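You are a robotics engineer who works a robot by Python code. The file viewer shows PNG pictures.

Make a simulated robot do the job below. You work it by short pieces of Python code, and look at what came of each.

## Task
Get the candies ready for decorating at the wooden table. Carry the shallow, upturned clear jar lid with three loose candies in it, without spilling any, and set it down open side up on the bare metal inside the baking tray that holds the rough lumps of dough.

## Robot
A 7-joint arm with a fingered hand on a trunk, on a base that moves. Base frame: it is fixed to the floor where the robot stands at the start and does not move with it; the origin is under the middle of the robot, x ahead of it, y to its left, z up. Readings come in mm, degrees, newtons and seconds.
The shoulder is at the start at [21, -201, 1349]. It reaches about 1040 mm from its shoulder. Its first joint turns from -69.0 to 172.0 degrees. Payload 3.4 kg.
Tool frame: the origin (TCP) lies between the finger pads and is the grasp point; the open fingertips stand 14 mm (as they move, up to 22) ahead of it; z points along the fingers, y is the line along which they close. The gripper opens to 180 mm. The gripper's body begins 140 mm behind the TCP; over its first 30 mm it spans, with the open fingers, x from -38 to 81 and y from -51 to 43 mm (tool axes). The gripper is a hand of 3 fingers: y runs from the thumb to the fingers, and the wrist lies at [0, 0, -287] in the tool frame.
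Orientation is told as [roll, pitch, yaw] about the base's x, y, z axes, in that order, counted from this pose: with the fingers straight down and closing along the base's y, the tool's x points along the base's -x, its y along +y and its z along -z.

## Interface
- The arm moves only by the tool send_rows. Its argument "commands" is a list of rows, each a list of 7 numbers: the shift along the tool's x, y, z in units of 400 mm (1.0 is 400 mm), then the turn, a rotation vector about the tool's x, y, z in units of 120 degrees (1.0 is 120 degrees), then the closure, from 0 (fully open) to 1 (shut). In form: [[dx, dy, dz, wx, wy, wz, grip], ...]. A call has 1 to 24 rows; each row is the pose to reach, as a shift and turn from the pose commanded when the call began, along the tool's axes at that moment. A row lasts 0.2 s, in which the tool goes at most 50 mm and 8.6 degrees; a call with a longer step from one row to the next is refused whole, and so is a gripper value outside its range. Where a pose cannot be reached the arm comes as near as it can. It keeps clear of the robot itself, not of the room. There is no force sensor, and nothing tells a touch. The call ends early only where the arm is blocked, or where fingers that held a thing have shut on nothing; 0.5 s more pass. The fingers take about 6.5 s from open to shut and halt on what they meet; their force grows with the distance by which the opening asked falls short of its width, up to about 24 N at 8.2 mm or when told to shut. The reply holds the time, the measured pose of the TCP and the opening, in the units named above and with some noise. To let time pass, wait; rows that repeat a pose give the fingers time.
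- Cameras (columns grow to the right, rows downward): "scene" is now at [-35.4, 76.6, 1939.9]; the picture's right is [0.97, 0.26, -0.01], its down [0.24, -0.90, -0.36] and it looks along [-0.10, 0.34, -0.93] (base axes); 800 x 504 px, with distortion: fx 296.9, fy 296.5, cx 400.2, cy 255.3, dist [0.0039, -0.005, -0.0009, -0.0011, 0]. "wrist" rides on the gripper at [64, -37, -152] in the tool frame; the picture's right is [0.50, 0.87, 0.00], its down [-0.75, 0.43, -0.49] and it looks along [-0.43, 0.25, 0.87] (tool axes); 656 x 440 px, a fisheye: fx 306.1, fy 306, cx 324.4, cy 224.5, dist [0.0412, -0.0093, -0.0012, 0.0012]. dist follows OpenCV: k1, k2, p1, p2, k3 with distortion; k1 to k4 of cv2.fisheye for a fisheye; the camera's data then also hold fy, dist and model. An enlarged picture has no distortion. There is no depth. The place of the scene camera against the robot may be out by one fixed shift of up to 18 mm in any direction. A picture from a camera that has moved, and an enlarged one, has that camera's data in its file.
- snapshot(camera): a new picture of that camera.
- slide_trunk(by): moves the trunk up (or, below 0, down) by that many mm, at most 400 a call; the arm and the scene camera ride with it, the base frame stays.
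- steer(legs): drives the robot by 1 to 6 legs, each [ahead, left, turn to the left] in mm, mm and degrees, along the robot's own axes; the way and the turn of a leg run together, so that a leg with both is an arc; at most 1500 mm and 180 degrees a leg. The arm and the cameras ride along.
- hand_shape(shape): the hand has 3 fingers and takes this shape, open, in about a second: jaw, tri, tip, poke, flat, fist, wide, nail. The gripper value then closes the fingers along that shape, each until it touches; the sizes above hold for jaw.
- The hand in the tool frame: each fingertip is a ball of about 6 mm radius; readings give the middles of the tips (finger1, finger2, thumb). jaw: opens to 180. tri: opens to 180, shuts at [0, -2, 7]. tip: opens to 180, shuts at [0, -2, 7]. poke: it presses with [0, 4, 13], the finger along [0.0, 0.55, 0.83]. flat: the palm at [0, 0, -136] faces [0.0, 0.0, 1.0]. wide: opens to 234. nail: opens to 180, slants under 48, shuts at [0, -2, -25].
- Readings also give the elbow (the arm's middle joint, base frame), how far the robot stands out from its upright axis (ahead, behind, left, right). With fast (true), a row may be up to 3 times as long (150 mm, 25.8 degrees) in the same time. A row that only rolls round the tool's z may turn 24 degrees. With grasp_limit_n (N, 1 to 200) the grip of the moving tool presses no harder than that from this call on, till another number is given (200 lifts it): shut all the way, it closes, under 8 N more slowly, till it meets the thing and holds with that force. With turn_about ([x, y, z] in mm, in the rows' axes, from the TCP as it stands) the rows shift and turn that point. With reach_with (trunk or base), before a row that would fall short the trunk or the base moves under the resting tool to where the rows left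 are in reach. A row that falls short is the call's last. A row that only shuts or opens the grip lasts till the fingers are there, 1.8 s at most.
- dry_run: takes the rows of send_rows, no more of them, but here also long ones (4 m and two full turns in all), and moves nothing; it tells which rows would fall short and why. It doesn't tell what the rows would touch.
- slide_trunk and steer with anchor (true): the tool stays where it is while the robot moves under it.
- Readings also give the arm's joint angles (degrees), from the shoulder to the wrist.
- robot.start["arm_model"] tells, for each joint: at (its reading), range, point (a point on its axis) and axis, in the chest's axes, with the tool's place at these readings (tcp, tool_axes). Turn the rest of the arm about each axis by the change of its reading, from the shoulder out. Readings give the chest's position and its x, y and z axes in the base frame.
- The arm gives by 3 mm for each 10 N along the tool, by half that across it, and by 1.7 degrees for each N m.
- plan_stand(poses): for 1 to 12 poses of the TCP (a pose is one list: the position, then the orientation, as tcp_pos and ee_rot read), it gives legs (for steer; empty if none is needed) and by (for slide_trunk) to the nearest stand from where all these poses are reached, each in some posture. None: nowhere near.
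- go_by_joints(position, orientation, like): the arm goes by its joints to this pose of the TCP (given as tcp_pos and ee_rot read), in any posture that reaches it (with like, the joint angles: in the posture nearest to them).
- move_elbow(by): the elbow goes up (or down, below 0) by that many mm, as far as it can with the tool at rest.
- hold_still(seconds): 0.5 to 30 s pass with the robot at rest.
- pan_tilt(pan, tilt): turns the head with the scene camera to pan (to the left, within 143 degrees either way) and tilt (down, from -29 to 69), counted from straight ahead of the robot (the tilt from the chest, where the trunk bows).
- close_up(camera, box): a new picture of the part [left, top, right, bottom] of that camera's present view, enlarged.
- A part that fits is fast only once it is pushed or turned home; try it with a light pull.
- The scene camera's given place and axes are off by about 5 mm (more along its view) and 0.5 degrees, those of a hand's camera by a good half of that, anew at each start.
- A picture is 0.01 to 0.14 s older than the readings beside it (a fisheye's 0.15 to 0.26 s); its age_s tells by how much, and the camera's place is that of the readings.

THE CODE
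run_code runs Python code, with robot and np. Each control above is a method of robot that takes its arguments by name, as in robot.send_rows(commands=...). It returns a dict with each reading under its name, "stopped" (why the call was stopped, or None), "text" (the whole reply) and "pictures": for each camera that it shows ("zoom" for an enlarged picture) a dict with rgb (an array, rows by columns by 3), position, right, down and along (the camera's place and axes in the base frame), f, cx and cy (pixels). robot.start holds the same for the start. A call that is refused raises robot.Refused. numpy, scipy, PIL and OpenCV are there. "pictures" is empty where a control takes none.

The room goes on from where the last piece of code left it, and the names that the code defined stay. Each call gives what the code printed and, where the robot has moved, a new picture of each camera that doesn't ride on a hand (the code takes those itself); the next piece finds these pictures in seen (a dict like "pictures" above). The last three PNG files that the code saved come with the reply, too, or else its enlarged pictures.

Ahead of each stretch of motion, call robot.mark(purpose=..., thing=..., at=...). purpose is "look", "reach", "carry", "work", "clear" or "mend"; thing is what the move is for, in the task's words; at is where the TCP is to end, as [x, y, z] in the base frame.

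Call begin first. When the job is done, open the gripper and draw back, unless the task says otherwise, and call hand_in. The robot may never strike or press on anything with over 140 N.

Request:
begin()

```text
The code runs in /workdir/runs/start0.
t: 0.0
tcp_pos: [483.6, 202.4, 1035.3]
ee_rot: [0.1, 0.0, -0.1]
gripper_width: 179.9
shape: jaw
fingertips: [[83.1, 48.3, 7.2], [-82.8, 48.4, 6.6], [-0.1, -95.7, 7.2]]
joint angles: [77.5, -1.0, -80.8, 93.7, 77.5, -99.6, 2.5]
elbow: [398.4, -162.6, 1270.8]
trunk travel left (down, up): [-454.0, 88.0]
robot x, y, heading: [0.2, 0.1, 0.1]
stands out: [577.0, 256.0, 260.0, 251.0]
chest position: [5.5, 11.7, 1350.1]
chest axes: [[1.0, 0.0, -0.0081], [0.0, 1.0, -0.0078], [0.0081, 0.0078, 0.9999]]
head pan, tilt: [105.2, 68.8]
at 0 s; pictures: scene
```

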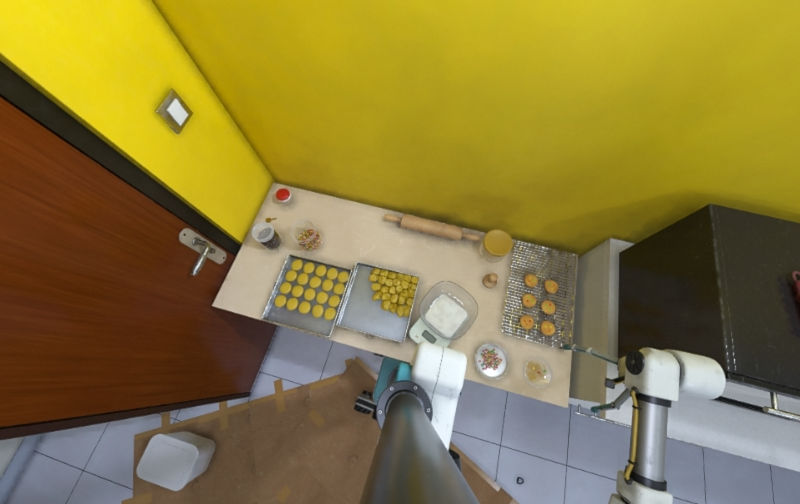

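```python
print(robot.start.keys())
print(robot.start['text'])
print(robot.start['arm_model'])
p=robot.start['pictures']['scene']
print({k:v for k,v in p.items() if k!='rgb'})
from PIL import Image
def save(p,n): Image.fromarray(p['rgb']).save(n)
z1=robot.close_up(camera='scene',box=[440,290,600,410]);save(z1['pictures']['zoom'],'z1.png')
z2=robot.close_up(camera='scene',box=[320,240,480,360]);save(z2['pictures']['zoom'],'z2.png')
z3=robot.close_up(camera='scene',box=[220,170,380,290]);save(z3['pictures']['zoom'],'z3.png')
print({k:v for k,v in z1['pictures']['zoom'].items() if k!='rgb'})
```

```text
dict_keys(['stopped', 'text', 't', 'tcp_pos', 'ee_rot', 'gripper_width', 'shape', 'fingertips', 'joint angles', 'elbow', 'trunk travel left (down, up)', 'robot x, y, heading', 'stands out', 'chest position', 'chest axes', 'head pan, tilt', 'pictures', 'arm_model'])
t: 0.0
tcp_pos: [483.6, 202.4, 1035.3]
ee_rot: [0.1, 0.0, -0.1]
gripper_width: 179.9
shape: jaw
fingertips: [[83.1, 48.3, 7.2], [-82.8, 48.4, 6.6], [-0.1, -95.7, 7.2]]
joint angles: [77.5, -1.0, -80.8, 93.7, 77.5, -99.6, 2.5]
elbow: [398.4, -162.6, 1270.8]
trunk travel left (down, up): [-454.0, 88.0]
robot x, y, heading: [0.2, 0.1, 0.1]
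stands out: [577.0, 256.0, 260.0, 251.0]
chest position: [5.5, 11.7, 1350.1]
chest axes: [[1.0, 0.0, -0.0081], [0.0, 1.0, -0.0078], [0.0081, 0.0078, 0.9999]]
head pan, tilt: [105.2, 68.8]
{'at': [77.51, -1.02, -80.8, 93.67, 77.48, -99.64, 2.55], 'range': [[-66.0, 170.0], [-23.0, 147.0], [-147.0, 147.0], [2.0, 144.0], [-164.0, 164.0], [-115.0, 115.0], [-172.0, 172.0]], 'point': [[14.7, -136.6, -2.1], [14.7, -211.5, -2.7], [127.5, -209.2, -27.2], [391.2, -172.3, -79.0], [417.3, -58.0, -64.9], [472.5, 182.3, -20.3], [473.2, 183.0, -75.3]], 'axis': [[0.0001, -1.0, -0.0078], [-0.2125, 0.0076, -0.9771], [0.977, 0.0196, -0.2123], [0.2126, -0.1674, 0.9627], [-0.0459, 0.9824, 0.181], [0.9989, 0.0444, 0.0124], [0.0118, 0.0142, -0.9998]], 'slides': [False, False, False, False, False, False, False], 'tcp': [475.9, 186.4, -307.5], 'tool_axes': [[-0.9999, 0.0001, -0.0118], [0.0, 0.9999, 0.0142], [0.0118, 0.0142, -0.9998]]}
{'position': array([ -35.4,   76.6, 1939.9]), 'right': array([ 0.9651,  0.2617, -0.0058]), 'down': array([ 0.2426, -0.9023, -0.3563]), 'along': array([-0.0985,  0.3424, -0.9344]), 'f': 296.9, 'cx': 400.2, 'cy': 255.3, 'fy': 296.5, 'dist': array([ 0.0039, -0.005 , -0.0009, -0.0011,  0.    ]), 'model': 'radial', 'age_s': 0.02}
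{'position': array([ -35.4,   76.6, 1939.9]), 'right': array([ 0.9651,  0.2617, -0.0058]), 'down': array([ 0.2426, -0.9023, -0.3563]), 'along': array([-0.0985,  0.3424, -0.9344]), 'f': 1244.2, 'cx': -103.8, 'cy': -145.8, 'age_s': 0.02}
at 0 s; pictures: z1.png, z2.png, z3.png
```

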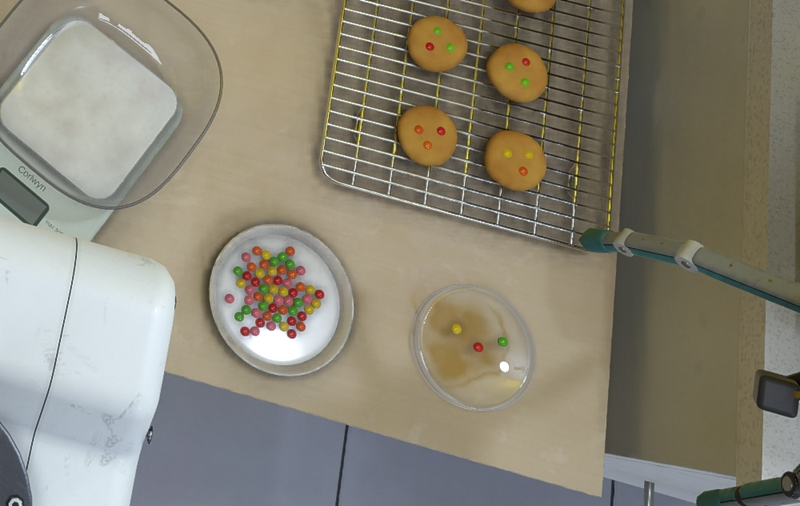

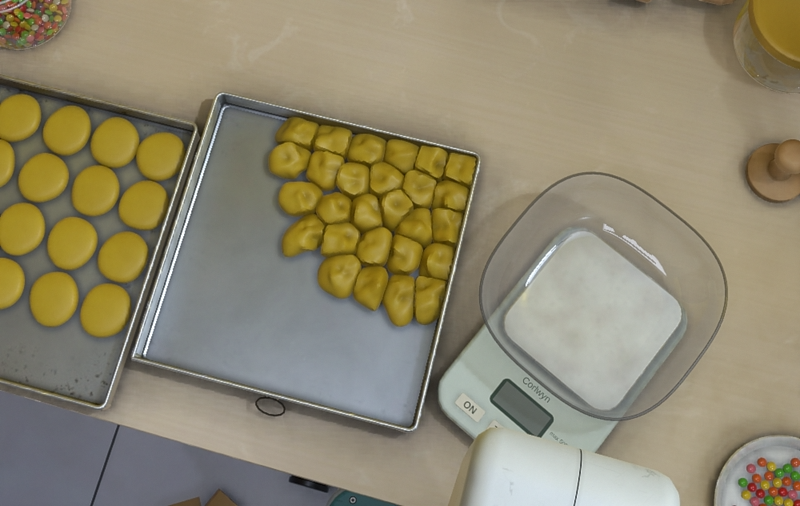

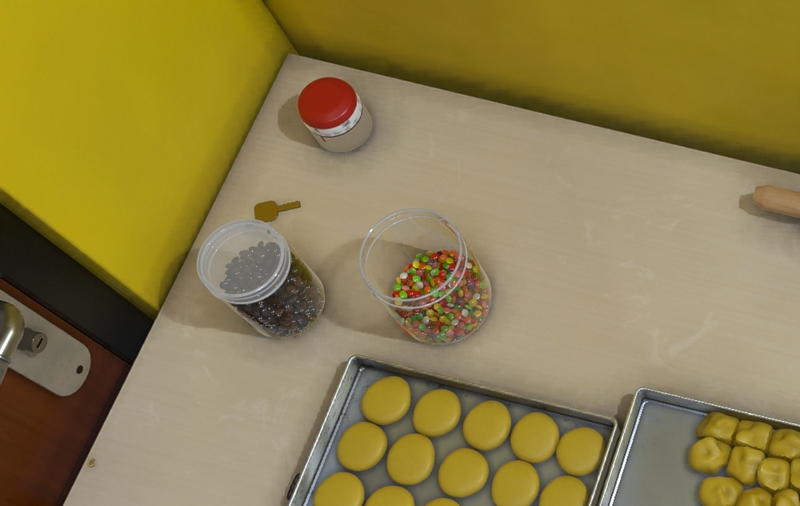

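```python
w=robot.snapshot(camera='wrist');W0=w['pictures']['wrist'];save(W0,'w0.png')
print({k:v for k,v in W0.items() if k!='rgb'})
z4=robot.close_up(camera='scene',box=[505,350,575,396]);Z4=z4['pictures']['zoom'];save(Z4,'z4.png')
print({k:v for k,v in Z4.items() if k!='rgb'})
Z1=z1['pictures']['zoom'];Z2=z2['pictures']['zoom'];Z3=z3['pictures']['zoom']
S0=p
```

```text
{'position': array([ 420.6,  166.8, 1187.7]), 'right': array([-0.4992,  0.8665, -0.0012]), 'down': array([0.7542, 0.4352, 0.4917]), 'along': array([ 0.4265,  0.2446, -0.8708]), 'f': 306.1, 'cx': 324.4, 'cy': 224.5, 'fy': 306.0, 'dist': array([ 0.0412, -0.0093, -0.0012,  0.0012]), 'model': 'fisheye', 'age_s': 0.185}
{'position': array([ -35.4,   76.6, 1939.9]), 'right': array([ 0.9651,  0.2617, -0.0058]), 'down': array([ 0.2426, -0.9023, -0.3563]), 'along': array([-0.0985,  0.3424, -0.9344]), 'f': 3244.1, 'cx': -1131.1, 'cy': -1037.7, 'age_s': 0.02}
at 0 s; pictures: w0.png, z4.png
```

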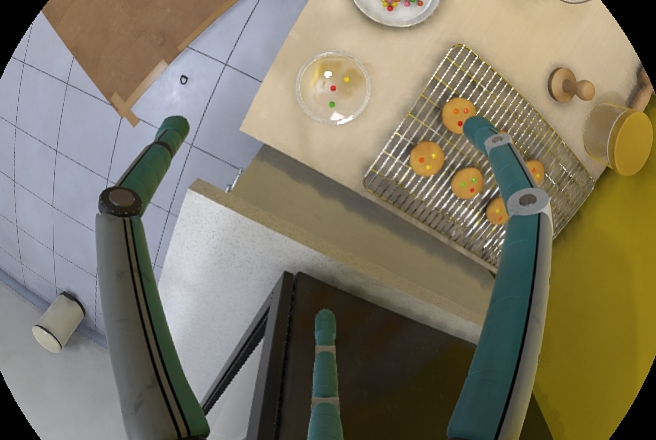

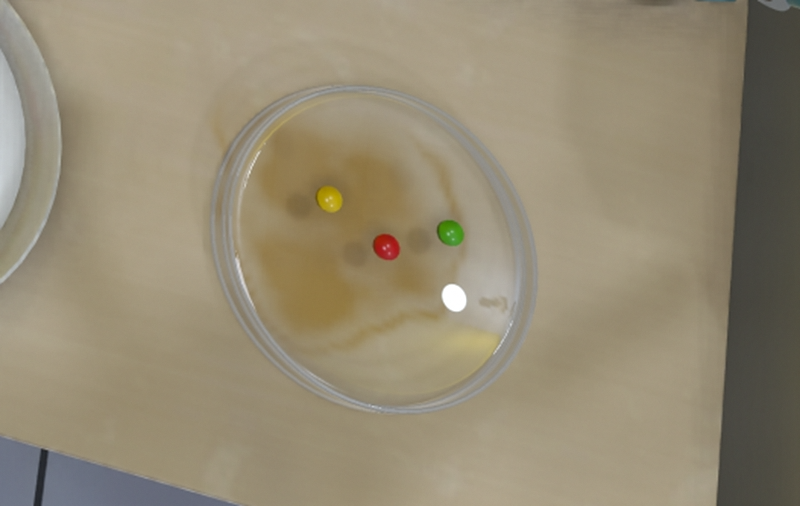

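```python
z5=robot.close_up(camera='wrist',box=[270,42,400,132]);Z5=z5['pictures']['zoom'];save(Z5,'z5.png')
print({k:v for k,v in Z5.items() if k!='rgb'},Z5['rgb'].shape)
z6=robot.close_up(camera='wrist',box=[200,0,500,200]);Z6=z6['pictures']['zoom'];save(Z6,'z6.png')
print({k:v for k,v in Z6.items() if k!='rgb'},Z6['rgb'].shape)
```

```text
{'position': array([ 420.6,  166.8, 1187.7]), 'right': array([-0.4992,  0.8665, -0.0012]), 'down': array([0.7542, 0.4352, 0.4917]), 'along': array([ 0.4265,  0.2446, -0.8708]), 'f': 1357.0, 'cx': 272.7, 'cy': 1001.1, 'age_s': 0.185} (656, 656, 3)
{'position': array([ 420.6,  166.8, 1187.7]), 'right': array([-0.4992,  0.8665, -0.0012]), 'down': array([0.7542, 0.4352, 0.4917]), 'along': array([ 0.4265,  0.2446, -0.8708]), 'f': 502.7, 'cx': 260.6, 'cy': 600.8, 'age_s': 0.185} (656, 656, 3)
at 0 s; pictures: z5.png, z6.png
```

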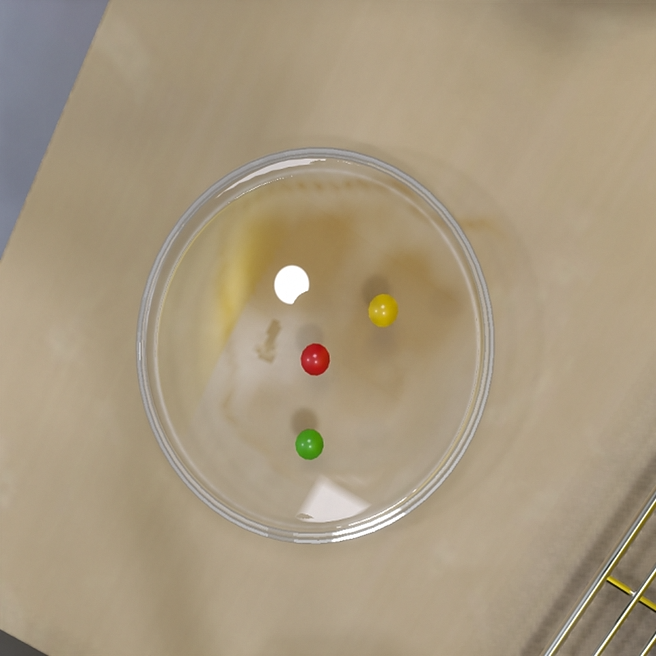

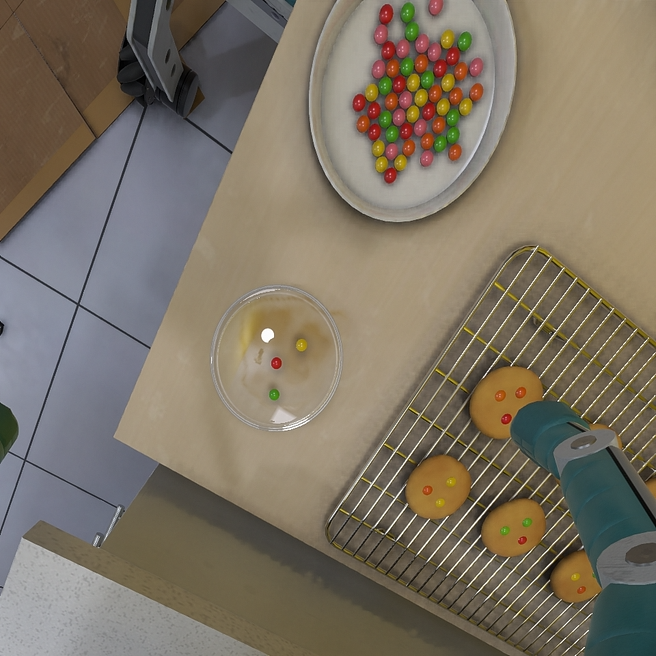

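```python
import cv2
def ray(P,u,v):
    m=P.get('model')
    K=np.array([[P['f'],0,P['cx']],[0,P.get('fy',P['f']),P['cy']],[0,0,1.]])
    if m=='fisheye':
        x,y=cv2.fisheye.undistortPoints(np.array([[[u,v]]],float),K,np.array(P['dist'],float))[0,0]
    elif m=='radial':
        x,y=cv2.undistortPoints(np.array([[[u,v]]],float),K,np.array(P['dist'],float))[0,0]
    else: x,y=(u-P['cx'])/P['f'],(v-P['cy'])/P['f']
    d=x*np.array(P['right'])+y*np.array(P['down'])+np.array(P['along'])
    return np.array(P['position'],float),d/np.linalg.norm(d)
def proj(P,X):
    X=np.atleast_2d(np.array(X,float))-P['position']
    c=np.stack([X@P['right'],X@P['down'],X@P['along']],1)
    m=P.get('model')
    K=np.array([[P['f'],0,P['cx']],[0,P.get('fy',P['f']),P['cy']],[0,0,1.]])
    if m=='fisheye': return cv2.fisheye.projectPoints(c[None],np.zeros(3),np.zeros(3),K,np.array(P['dist'],float))[0][0]
    if m=='radial': return cv2.projectPoints(c,np.zeros(3),np.zeros(3),K,np.array(P['dist'],float))[0][:,0]
    return c[:,:2]/c[:,2:]*P['f']+[P['cx'],P['cy']]
def tri(*rs):
    A=sum(np.eye(3)-np.outer(d,d) for o,d in rs);b=sum((np.eye(3)-np.outer(d,d))@o for o,d in rs)
    X=np.linalg.solve(A,b)
    return X.round(1),[round(float(np.linalg.norm(np.cross(X-o,d))),1) for o,d in rs]
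def onz(P,u,v,z):
    o,d=ray(P,u,v);return (o+d*(z-o[2])/d[2]).round(1)
for n,a,b in [('y',(329.5,199),(383,310.5)),('r',(386.5,247),(315,359)),('g',(450.5,233),(309,444))]:
    print(n,tri(ray(Z4,*a),ray(Z5,*b)))
print('corner',tri(ray(Z1,602,497),ray(Z6,114,436)))
print('cookie red',tri(ray(Z1,441,131),ray(Z6,506.5,419)))
print('cookie or',tri(ray(Z1,523,171),ray(Z6,427.5,490)))
print('cookie red2',tri(ray(Z1,526,62),ray(Z6,522.5,540)))
print('dish red',tri(ray(Z1,319.5,294),ray(Z6,390,175)))
print('dish pink',tri(ray(Z1,229.5,298.5),ray(Z6,436,6)))
```

```text
y (array([421.3, 200. , 796.5]), [0.5, 0.5])
r (array([439.6, 190.1, 799.4]), [0.2, 0.2])
g (array([457.7, 199.2, 803.1]), [0.5, 0.5])
corner (array([548.6, 105.3, 792. ]), [4.8, 4.8])
cookie red (array([388.3, 361.7, 795.4]), [3.8, 3.8])
cookie or (array([460.3, 344. , 799.5]), [4.4, 4.4])
cookie red2 (array([456.3, 446.1, 790.9]), [5.4, 5.4])
dish red (array([311. , 199.3, 773.9]), [0.7, 0.7])
dish pink (array([236.2, 176. , 769.1]), [0.0, 0.0])
at 0 s; pictures: none, as the robot has not moved
```

```python
def blob(P,u,v,r,show=False):
    im=P['rgb'];hsv=cv2.cvtColor(im,cv2.COLOR_RGB2HSV)
    u0,v0=int(round(u)),int(round(v))
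    s=hsv[v0-r:v0+r+1,u0-r:u0+r+1,1]
    m=(s>165).astype(np.uint8)
    cs,_=cv2.findContours(m,cv2.RETR_EXTERNAL,cv2.CHAIN_APPROX_NONE)
    c=cv2.convexHull(max(cs,key=cv2.contourArea));M=cv2.moments(c)
    return M['m10']/M['m00']+u0-r,M['m01']/M['m00']+v0-r,2*np.sqrt(M['m00']/np.pi)
for n,a,b in [('y',(329.5,199),(383,310.5)),('r',(386.5,247),(315,359)),('g',(450.5,233),(309,444))]:
    A=blob(Z4,*a,20);B=blob(Z5,*b,22)
    X=tri(ray(Z4,*A[:2]),ray(Z5,*B[:2]))
    print(n,np.round(A,1),np.round(B,1),X,proj(W0,X[0]).round(1),proj(Z6,X[0]).round(1),proj(Z1,X[0]).round(1))
for z in (760,790):
    print(z,'table',[onz(S0,*q,z) for q in [(213,306),(568,407),(274,183),(578,256)]])
    print('tray',[onz(Z2,*q,z+20) for q in [(218,94),(480,154),(414,431),(132,358)]])
    print('lumps',[onz(Z2,*q,z+10) for q in [(268,160),(278,200),(282,250),(320,285),(360,305),(395,325)]])
print('floor',[onz(S0,*q,0) for q in [(250,396),(275,328),(0,438),(213,445),(190,478),(356,358),(136,435),(510,497)]])
big=cv2.resize(S0['rgb'],None,fx=2,fy=2,interpolation=cv2.INTER_CUBIC);Image.fromarray(big).save('s0big.png')
z7=robot.close_up(camera='scene',box=[100,300,520,504]);Z7=z7['pictures']['zoom'];save(Z7,'z7.png')
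z8=robot.close_up(camera='scene',box=[500,280,800,504]);Z8=z8['pictures']['zoom'];save(Z8,'z8.png')
```

```text
y [328.7 198.5  26.4] [382.6 309.8  31.2] (array([421.2, 200. , 796.1]), [0.7, 0.7]) [[348.   79.6]] [[302.2 345.2]] [[455.9 329.2]]
r [385.9 246.3  25.3] [315.  359.   29.1] (array([439.6, 190.2, 798.9]), [0.3, 0.3]) [[333.6  88.3]] [[276.7 363.1]] [[477.9 347.1]]
g [449.9 232.2  23.8] [309.1 444.   27.5] (array([457.7, 199.4, 802.6]), [0.6, 0.6]) [[332.7 104.8]] [[274.9 394.8]] [[502.4 342. ]]
760 table [array([-825.3,  104.5,  760. ]), array([567.9, 105.9, 760. ]), array([-826.3,  705.9,  760. ]), array([568.9, 701.1, 760. ])]
tray [array([-323.1,  424.8,  780. ]), array([-58.8, 432.1, 780. ]), array([-53.9, 166.1, 780. ]), array([-319.2,  160.8,  780. ])]
lumps [array([-257.1,  375.5,  770. ]), array([-235.9,  339.7,  770. ]), array([-217.8,  294. ,  770. ]), array([-173.4,  271.4,  770. ]), array([-132. ,  263.2,  770. ]), array([-95.5, 253.9, 770. ])]
790 table [array([-805.3,  103.8,  790. ]), array([552.5, 105.2, 790. ]), array([-806.2,  689.9,  790. ]), array([553.5, 685.2, 790. ])]
tray [array([-315.7,  415.8,  810. ]), array([-58.2, 422.9, 810. ]), array([-53.4, 163.8, 810. ]), array([-311.9,  158.6,  810. ])]
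lumps [array([-251.5,  367.8,  800. ]), array([-230.7,  332.9,  800. ]), array([-213.1,  288.4,  800. ]), array([-169.9,  266.4,  800. ]), array([-129.5,  258.4,  800. ]), array([-94. , 249.3, 800. ])]
floor [array([-865. , -307.4,    0. ]), array([-882.9,   97.6,    0. ]), array([-2168. ,  -903.8,     0. ]), array([-957.2, -593.3,    0. ]), array([-1004.6,  -768.7,     0. ]), array([-325.3,   59.9,    0. ]), array([-1406.3,  -666.6,     0. ]), array([ 689. , -394.7,    0. ])]
at 0 s; pictures: s0big.png, z7.png, z8.png
```

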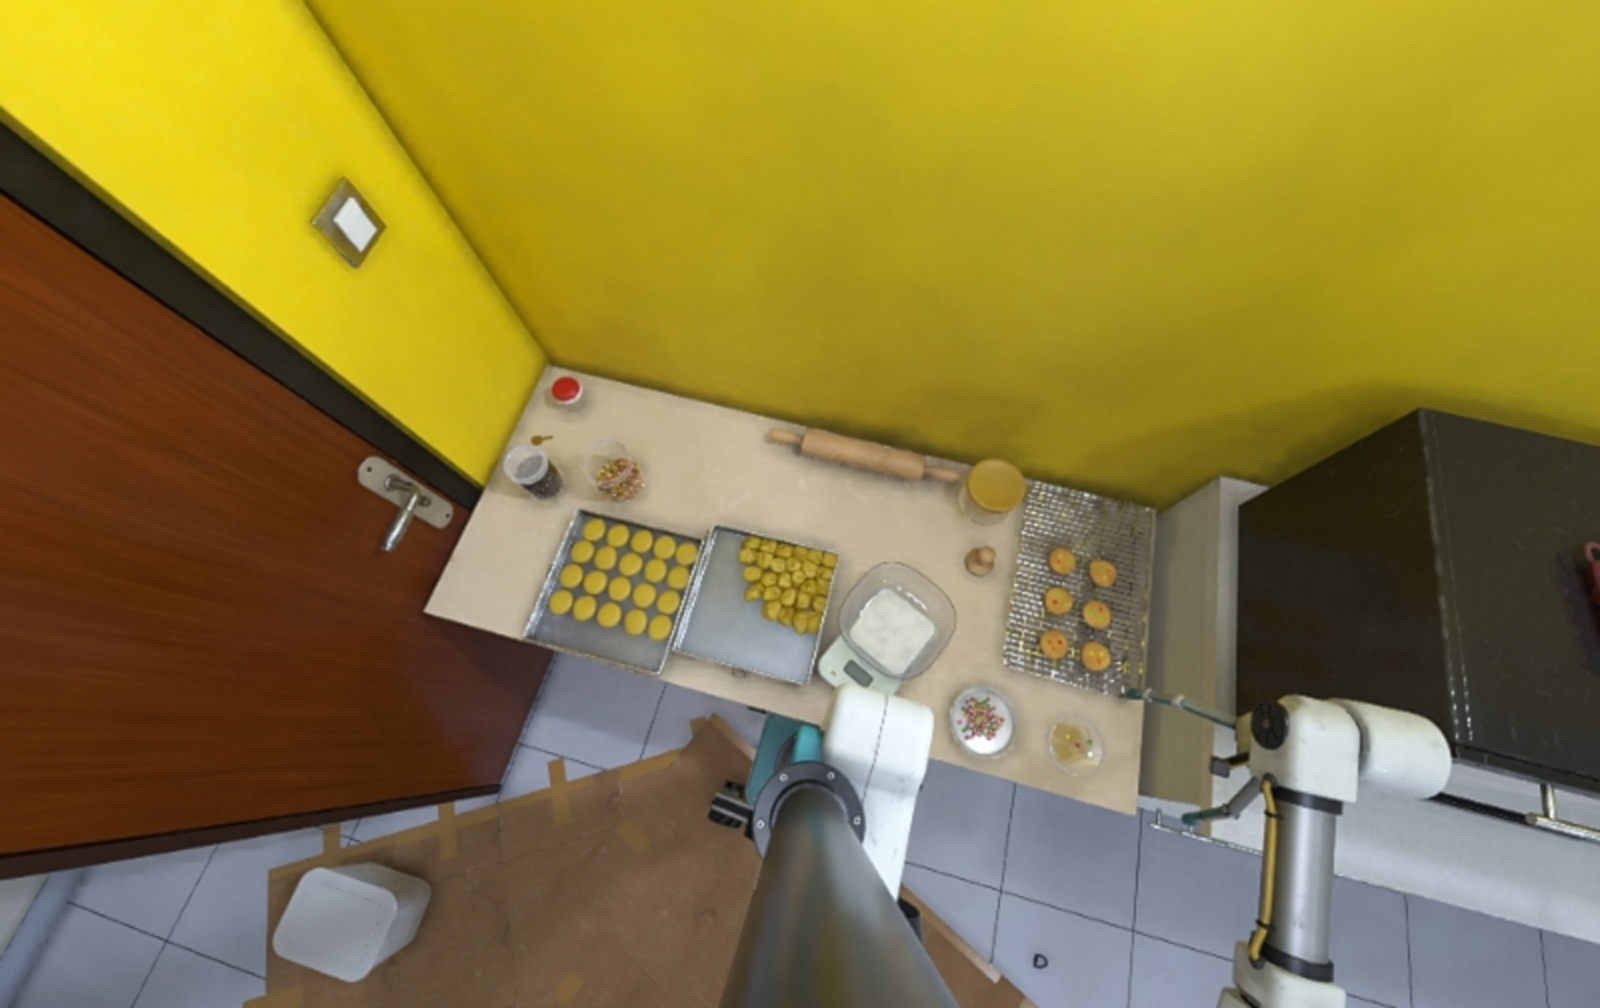

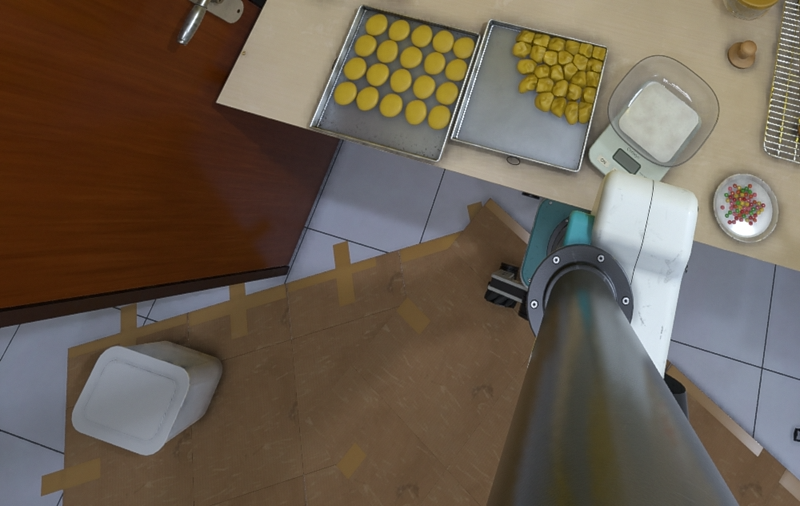

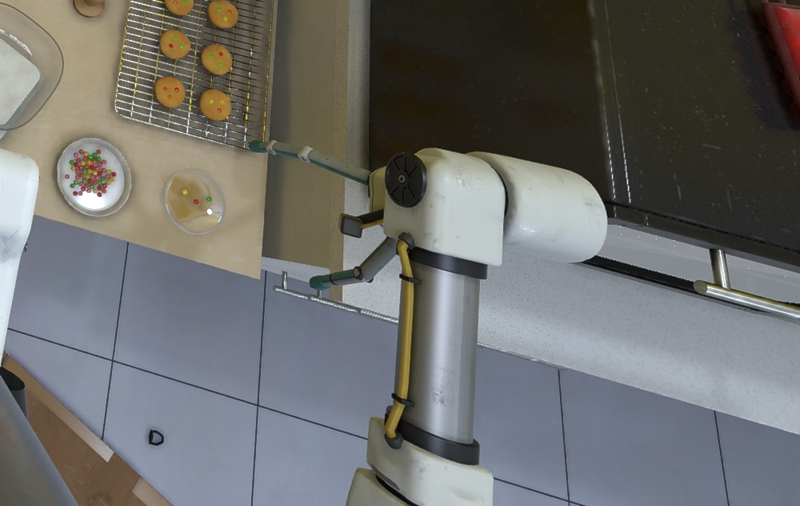

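```python
from scipy.spatial.transform import Rotation as Rot
R0=np.diag([-1.,1,-1])
def Rof(e): return Rot.from_euler('xyz',e,degrees=True).as_matrix()@R0
def tips(r): return np.array(r['tcp_pos'])+np.array(r['fingertips'])@Rof(r['ee_rot']).T
st=robot.start
print(tips(st)); print(proj(S0,tips(st)),proj(W0,tips(st)))
za=robot.close_up(camera='scene',box=[540,335,660,420]);ZA=za['pictures']['zoom']
zb=robot.close_up(camera='wrist',box=[140,80,510,350]);ZB=zb['pictures']['zoom']
print(za['text'])
def overlay(P,pts,name,rad=None,col=(255,0,0)):
    im=P['rgb'].copy()
    for X,q in zip(pts,proj(P,pts)):
        r=1 if rad is None else rad*P['f']/((X-P['position'])@P['along'])
        cv2.circle(im,(int(q[0]*16),int(q[1]*16)),int(r*16),col,1,cv2.LINE_AA,4)
    Image.fromarray(im).save(name)
overlay(ZA,tips(st),'a.png',6);overlay(ZB,tips(st),'b.png',6)
print(proj(ZA,tips(st)),proj(ZB,tips(st)))
r=robot.plan_stand(poses=[[-255,235,780,0,0,75],[-255,235,1000,0,0,75]]);print(r['text'])
r=robot.plan_stand(poses=[[440,190,775,0,0,0]]);print(r['text'])
r=robot.dry_run(commands=[[43/400,-10/400,130/400,0,0,0,.3],[43/400,-10/400,265/400,0,0,0,.3]]);print(r['text'])
```

```text
[[ 400.58444773  250.857456   1028.18431033]
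 [ 566.48436776  250.66685853 1028.78448395]
 [ 483.53299411  106.71268333 1027.93298304]]
[[561.12484861 348.41834008]
 [619.76627656 364.07495634]
 [587.69784342 409.63760143]] [[474.83274628 121.34268752]
 [324.44831275 316.61622028]
 [173.86224944 121.07263905]]
5.88 times; it has an f, cx and cy of its own
[[167.90671901  79.17434362]
 [514.65020813 172.47281903]
 [325.82500222 441.07806282]] [[571.38189378 178.92052739]
 [326.5721912  484.58939481]
 [ 81.36830806 178.42658196]]
legs: []
by: 0.0
legs: []
by: -100.0
every row is in reach
fingertips at the last pose, as now bent (base frame): [[357.0, 239.0, 762.0], [523.0, 239.0, 763.0], [440.0, 95.0, 763.0]]
at 0 s; pictures: scene, a.png, b.png
```

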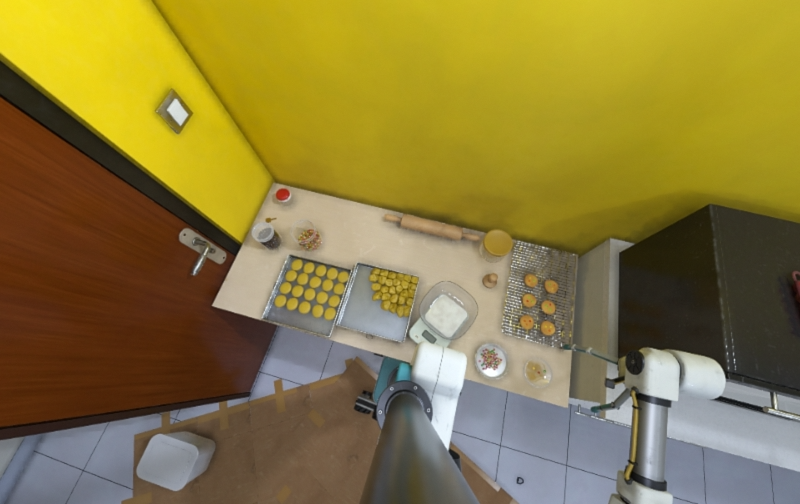

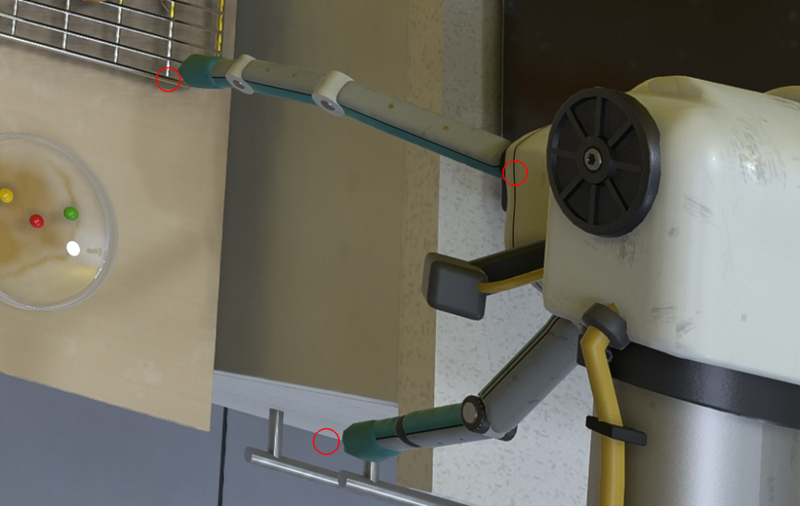

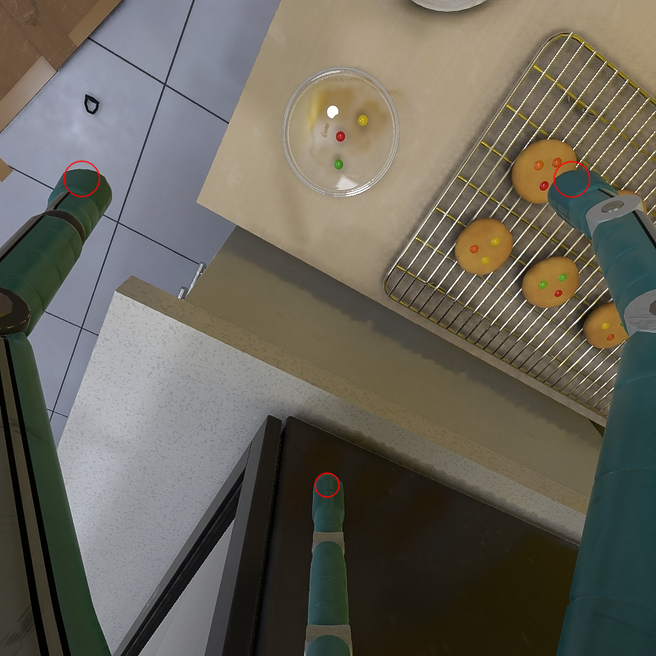

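```python
from scipy.optimize import least_squares
def adj(P,dp,dr):
    Q=dict(P);R=Rot.from_rotvec(np.radians(dr)).as_matrix()
    Q['position']=np.array(P['position'])+dp
    for k in('right','down','along'):Q[k]=R@np.array(P[k])
    return Q
M=[(Z4,(328.7,198.5),Z5,(382.6,309.8),'l'),(Z4,(385.9,246.3),Z5,(315,359),'l'),(Z4,(449.9,232.2),Z5,(309.1,444),'l'),
(Z1,(601.5,496.5),Z6,(113.5,436),'t'),(Z1,(440.5,130.5),Z6,(506,418.5),'c'),(Z1,(522.5,170.5),Z6,(427,489.5),'c'),(Z1,(525.5,61.5),Z6,(522,539.5),'c'),
(Z1,(319,293.5),Z6,(390,174.5),'d'),(Z1,(229,298),Z6,(436,6),'d')]
def res(x):
    out=list(x[0:3]/12)+list(x[3:6]/.4)+list(x[6:9]/2.5)+list(x[9:12]/.25)
    zz={'l':x[12]+5.5,'t':x[12],'c':x[13],'d':x[14]}
    for i,(A,a,B,b,k) in enumerate(M):
        X=[x[15+2*i],x[16+2*i],zz[k]]
        out+=list((proj(adj(A,x[0:3],x[3:6]),X)[0]-a)/.8)+list((proj(adj(B,x[6:9],x[9:12]),X)[0]-b)/.8)
    out.append((x[14]-x[12]-8)/3)
    return np.array(out)
x0=np.r_[np.zeros(12),755,780,762,np.concatenate([onz(B,*b,760)[:2] for A,a,B,b,k in M])]
s=least_squares(res,x0);C=np.linalg.inv(s.jac.T@s.jac)
print(s.x[:15].round(2),np.sqrt(np.diag(C))[:15].round(2),s.cost)
rim=[(137,345),(494,340),(315,148),(315,544)]
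print([onz(Z5,*q,s.x[12]+10) for q in rim])
print('counter/oven',onz(S0,619,252,900),onz(S0,610,238,900),onz(S0,710,205,1200),tri(ray(Z8,342,302),ray(Z6,22,539)))
```

```text
[-8.0200e+00 -2.6400e+00 -7.7500e+00  1.0000e-02  1.6000e-01  5.0000e-02
  3.5000e-01  1.1000e-01  3.4000e-01 -1.1000e-01  1.3000e-01 -2.0000e-02
  7.5370e+02  7.7177e+02  7.5109e+02] [ 8.77  6.51 10.83  0.29  0.31  0.24  2.47  2.46  2.49  0.23  0.24  0.22
  7.17  6.97  7.13] 11.231351272490128
[array([463.4, 146.7, 763.7]), array([412.1, 233.2, 763.7]), array([397.9, 166.1, 763.7]), array([484.8, 217.9, 763.7])]
counter/oven [644.7 683.1 900. ] [610.9 733.6 900. ] [ 698.2  723.6 1200. ] (array([597.4, 100.3, 910.3]), [5.7, 5.7])
at 0 s; pictures: none, as the robot has not moved
```

```python
cur=dict(robot.start)
def rows_to(r,path,grips,rots=None):
    p0=np.array(r['tcp_pos']);Rm=Rof(r['ee_rot']);out=[]
    for i,(q,g) in enumerate(zip(path,grips)):
        w=np.zeros(3) if rots is None else np.degrees(Rot.from_matrix(Rm.T@rots[i]).as_rotvec())
        out.append([float(v) for v in np.r_[Rm.T@(np.array(q)-p0)/400,w/120,g]])
    return out
def ease(n): t=np.arange(1,n+1)/n; return t*t*(3-2*t)
def line(r,goal,n): p0=np.array(r['tcp_pos']); return [p0+(np.array(goal)-p0)*e for e in ease(n)]
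robot.mark(purpose='reach',thing='clear jar lid with three candies',at=[439,190.5,777])
cur=robot.send_rows(commands=rows_to(cur,line(cur,[439,190.5,825],10),[0.30]*10))
print(cur['text'],cur['pictures'].keys())
w=robot.snapshot(camera='wrist');W1=w['pictures']['wrist'];save(W1,'w1.png')
print(w['text'],W1['position'])
q=proj(W1,[[439,190.5,760]])[0];print(q)
z=robot.close_up(camera='wrist',box=[int(q[0]-90),0,int(q[0]+90),160]);Z9=z['pictures']['zoom'];overlay(Z9,tips(cur),'z9.png',6)
z=robot.close_up(camera='wrist',box=[200,0,560,260]);Z10=z['pictures']['zoom'];save(Z10,'z10.png')
print(Z9['position'],Z10['position'])
```

```text
t: 3.1
tcp_pos: [439.3, 189.5, 824.8]
ee_rot: [0.1, 0.1, -0.1]
gripper_width: 127.0
shape: jaw
fingertips: [[60.1, 34.6, 7.9], [-60.4, 34.5, 8.4], [0.4, -69.0, 6.7]]
joint angles: [61.6, 0.9, -96.0, 90.9, 61.0, -84.4, 2.9]
elbow: [358.0, -172.3, 1161.6]
joints allow a turn about the tool's z of: [210.0, -180.0]
trunk travel left (down, up): [-454.0, 88.0]
robot x, y, heading: [0.2, 0.1, 0.1]
stands out: [519.0, 256.0, 240.0, 253.0]
chest position: [5.0, 11.6, 1350.5]
chest axes: [[1.0, 0.0, -0.0077], [0.0, 1.0, -0.0077], [0.0077, 0.0077, 0.9999]]
head pan, tilt: [105.2, 68.8] dict_keys([])
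taken [375.3 153.  976.7]
[325.32009535 168.02802021]
[375.3 153.  976.7] [375.3 153.  976.7]
at 3 s; pictures: scene, w1.png, z9.png, z10.png
```

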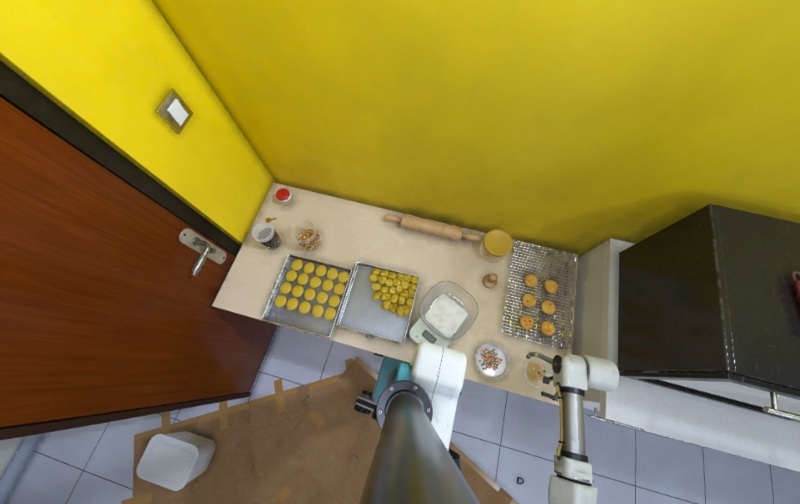

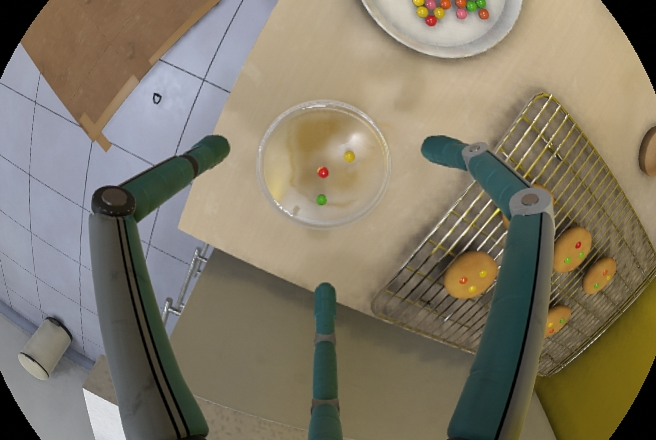

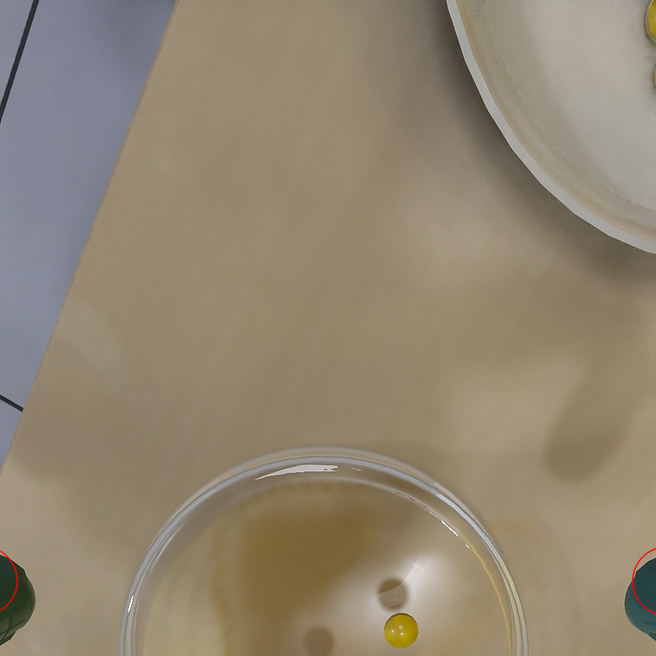

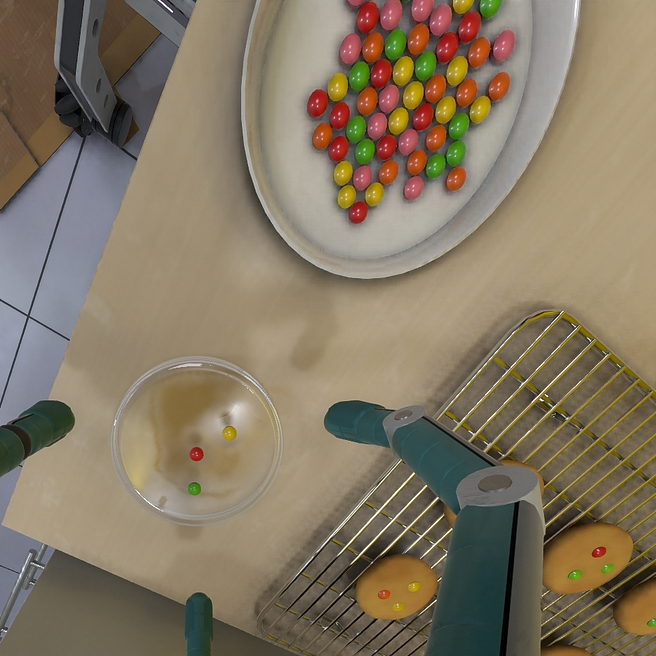

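```python
z=robot.close_up(camera='wrist',box=[244,85,404,245]);Z11=z['pictures']['zoom'];save(Z11,'z11.png')
z=robot.close_up(camera='scene',box=[510,340,610,410]);Z12=z['pictures']['zoom'];save(Z12,'z12.png')
z=robot.close_up(camera='wrist',box=[160,80,490,330]);Z13=z['pictures']['zoom'];overlay(Z13,tips(cur),'z13.png',6)
for n,b,c in [('y',(382.6,309.8),(229.5,433)),('r',(315,359),(196.5,454)),('g',(309.1,444),(194.5,489))]:
    X=tri(ray(Z5,*b),ray(Z10,*c))[0];q=proj(Z11,X)[0];B=blob(Z11,*q,30)
    X=tri(ray(Z5,*b),ray(Z11,*B[:2]));print(n,np.round(B,1),X,'dia',B[2]/Z11['f']*((X[0]-Z11['position'])@Z11['along']))
print('corner',tri(ray(Z6,113.5,436),ray(Z10,2,524)))
print('dish',tri(ray(Z6,390,174.5),ray(Z10,358,212)),tri(ray(Z6,454.5,152),ray(Z10,456,179)))
print('cookie',tri(ray(Z6,427,489.5),ray(Z10,383.5,594)),tri(ray(Z6,522,539.5),ray(Z10,599,551.5)))
```

```text
y [425.5 315.3  43.2] (array([421.7, 201.6, 761.9]), [0.7, 0.7]) dia 8.202836850173933
r [326.2 377.5  41.9] (array([441.7, 191.4, 762.4]), [0.8, 0.8]) dia 8.156353863427574
g [319.7 482.5  38.3] (array([461.9, 201.5, 762.3]), [0.8, 0.8]) dia 7.837604391357934
corner (array([560. , 101.5, 745.6]), [0.3, 0.3])
dish (array([302.6, 200.9, 742.7]), [0.0, 0.0]) (array([273.2, 230.5, 748.5]), [0.2, 0.2])
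cookie (array([460.8, 349.8, 774.7]), [0.6, 0.6]) (array([409. , 417.3, 806.1]), [43.0, 43.0])
at 3 s; pictures: z11.png, z12.png, z13.png
```

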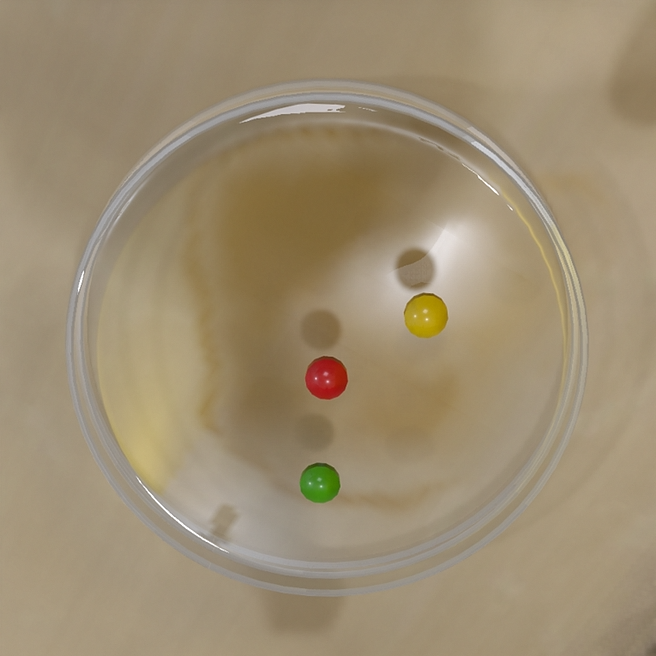

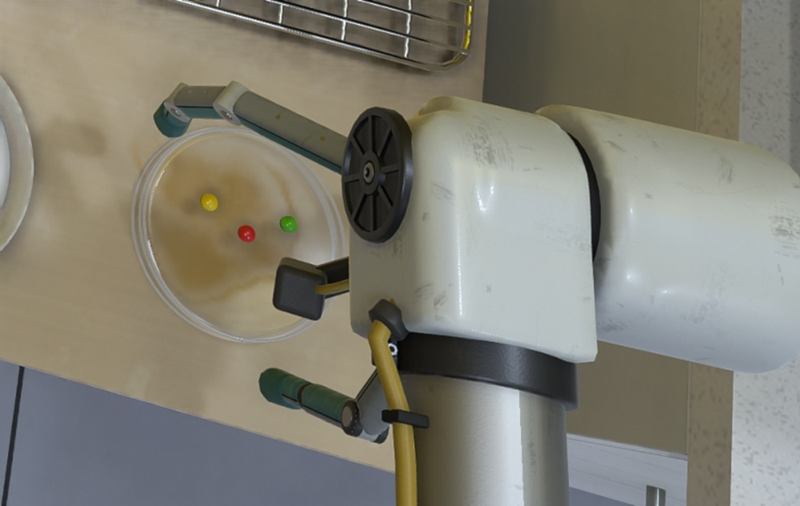

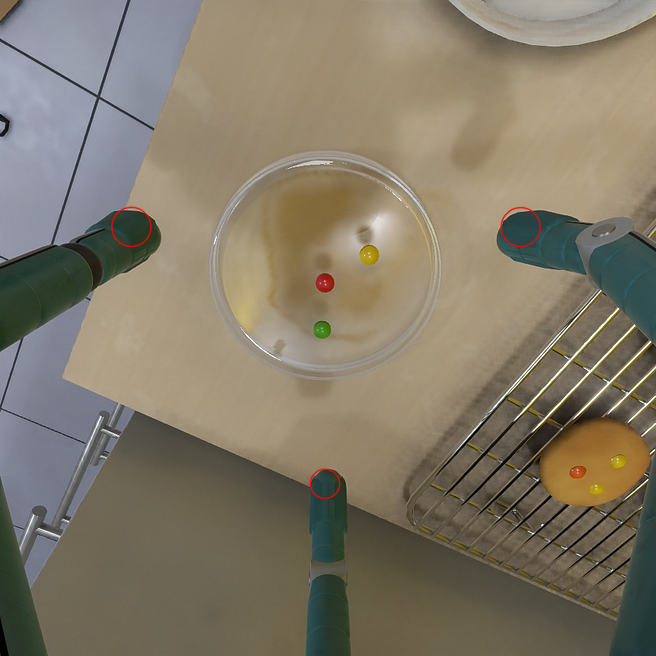

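```python
def ortho(P,z,x0,x1,y0,y1,s):
    xs=np.arange(x0,x1,1/s);ys=np.arange(y1,y0,-1/s)
    X,Y=np.meshgrid(xs,ys);q=proj(P,np.stack([X.ravel(),Y.ravel(),np.full(X.size,z)],1)).astype(np.float32)
    return cv2.remap(P['rgb'],q[:,0].reshape(X.shape),q[:,1].reshape(X.shape),cv2.INTER_CUBIC)
box=(230,580,80,400,2)
A=ortho(Z6,750,*box);B=ortho(Z10,750,*box)
def hp(a):
    g=np.log(cv2.cvtColor(a,cv2.COLOR_RGB2GRAY).astype(np.float32)+5)
    return cv2.GaussianBlur(g,(0,0),1.5)-cv2.GaussianBlur(g,(0,0),6)
Image.fromarray(np.hstack([A,B])).save('o.png')
Image.fromarray(np.clip(128+np.hstack([hp(A),hp(B)])*6000,0,255).astype(np.uint8)).save('oh.png')
for P in (W0,Z5,Z6,ZB,W1,Z10,Z11,Z13): print(P['position'],P['along'],P['right'])
print(z.keys())
```

```text
[ 420.6  166.8 1187.7] [ 0.4265  0.2446 -0.8708] [-0.4992  0.8665 -0.0012]
[ 420.6  166.8 1187.7] [ 0.4265  0.2446 -0.8708] [-0.4992  0.8665 -0.0012]
[ 420.6  166.8 1187.7] [ 0.4265  0.2446 -0.8708] [-0.4992  0.8665 -0.0012]
[ 420.6  166.8 1187.7] [ 0.4265  0.2446 -0.8708] [-0.4992  0.8665 -0.0012]
[375.3 153.  976.7] [ 0.4252  0.2451 -0.8713] [-4.996e-01  8.663e-01 -1.000e-04]
[375.3 153.  976.7] [ 0.4252  0.2451 -0.8713] [-4.996e-01  8.663e-01 -1.000e-04]
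[375.3 153.  976.7] [ 0.4252  0.2451 -0.8713] [-4.996e-01  8.663e-01 -1.000e-04]
[375.3 153.  976.7] [ 0.4252  0.2451 -0.8713] [-4.996e-01  8.663e-01 -1.000e-04]
dict_keys(['stopped', 'text', '1.68 times; it has an f, cx and cy of its own', 'pictures'])
at 3 s; pictures: o.png, oh.png
```

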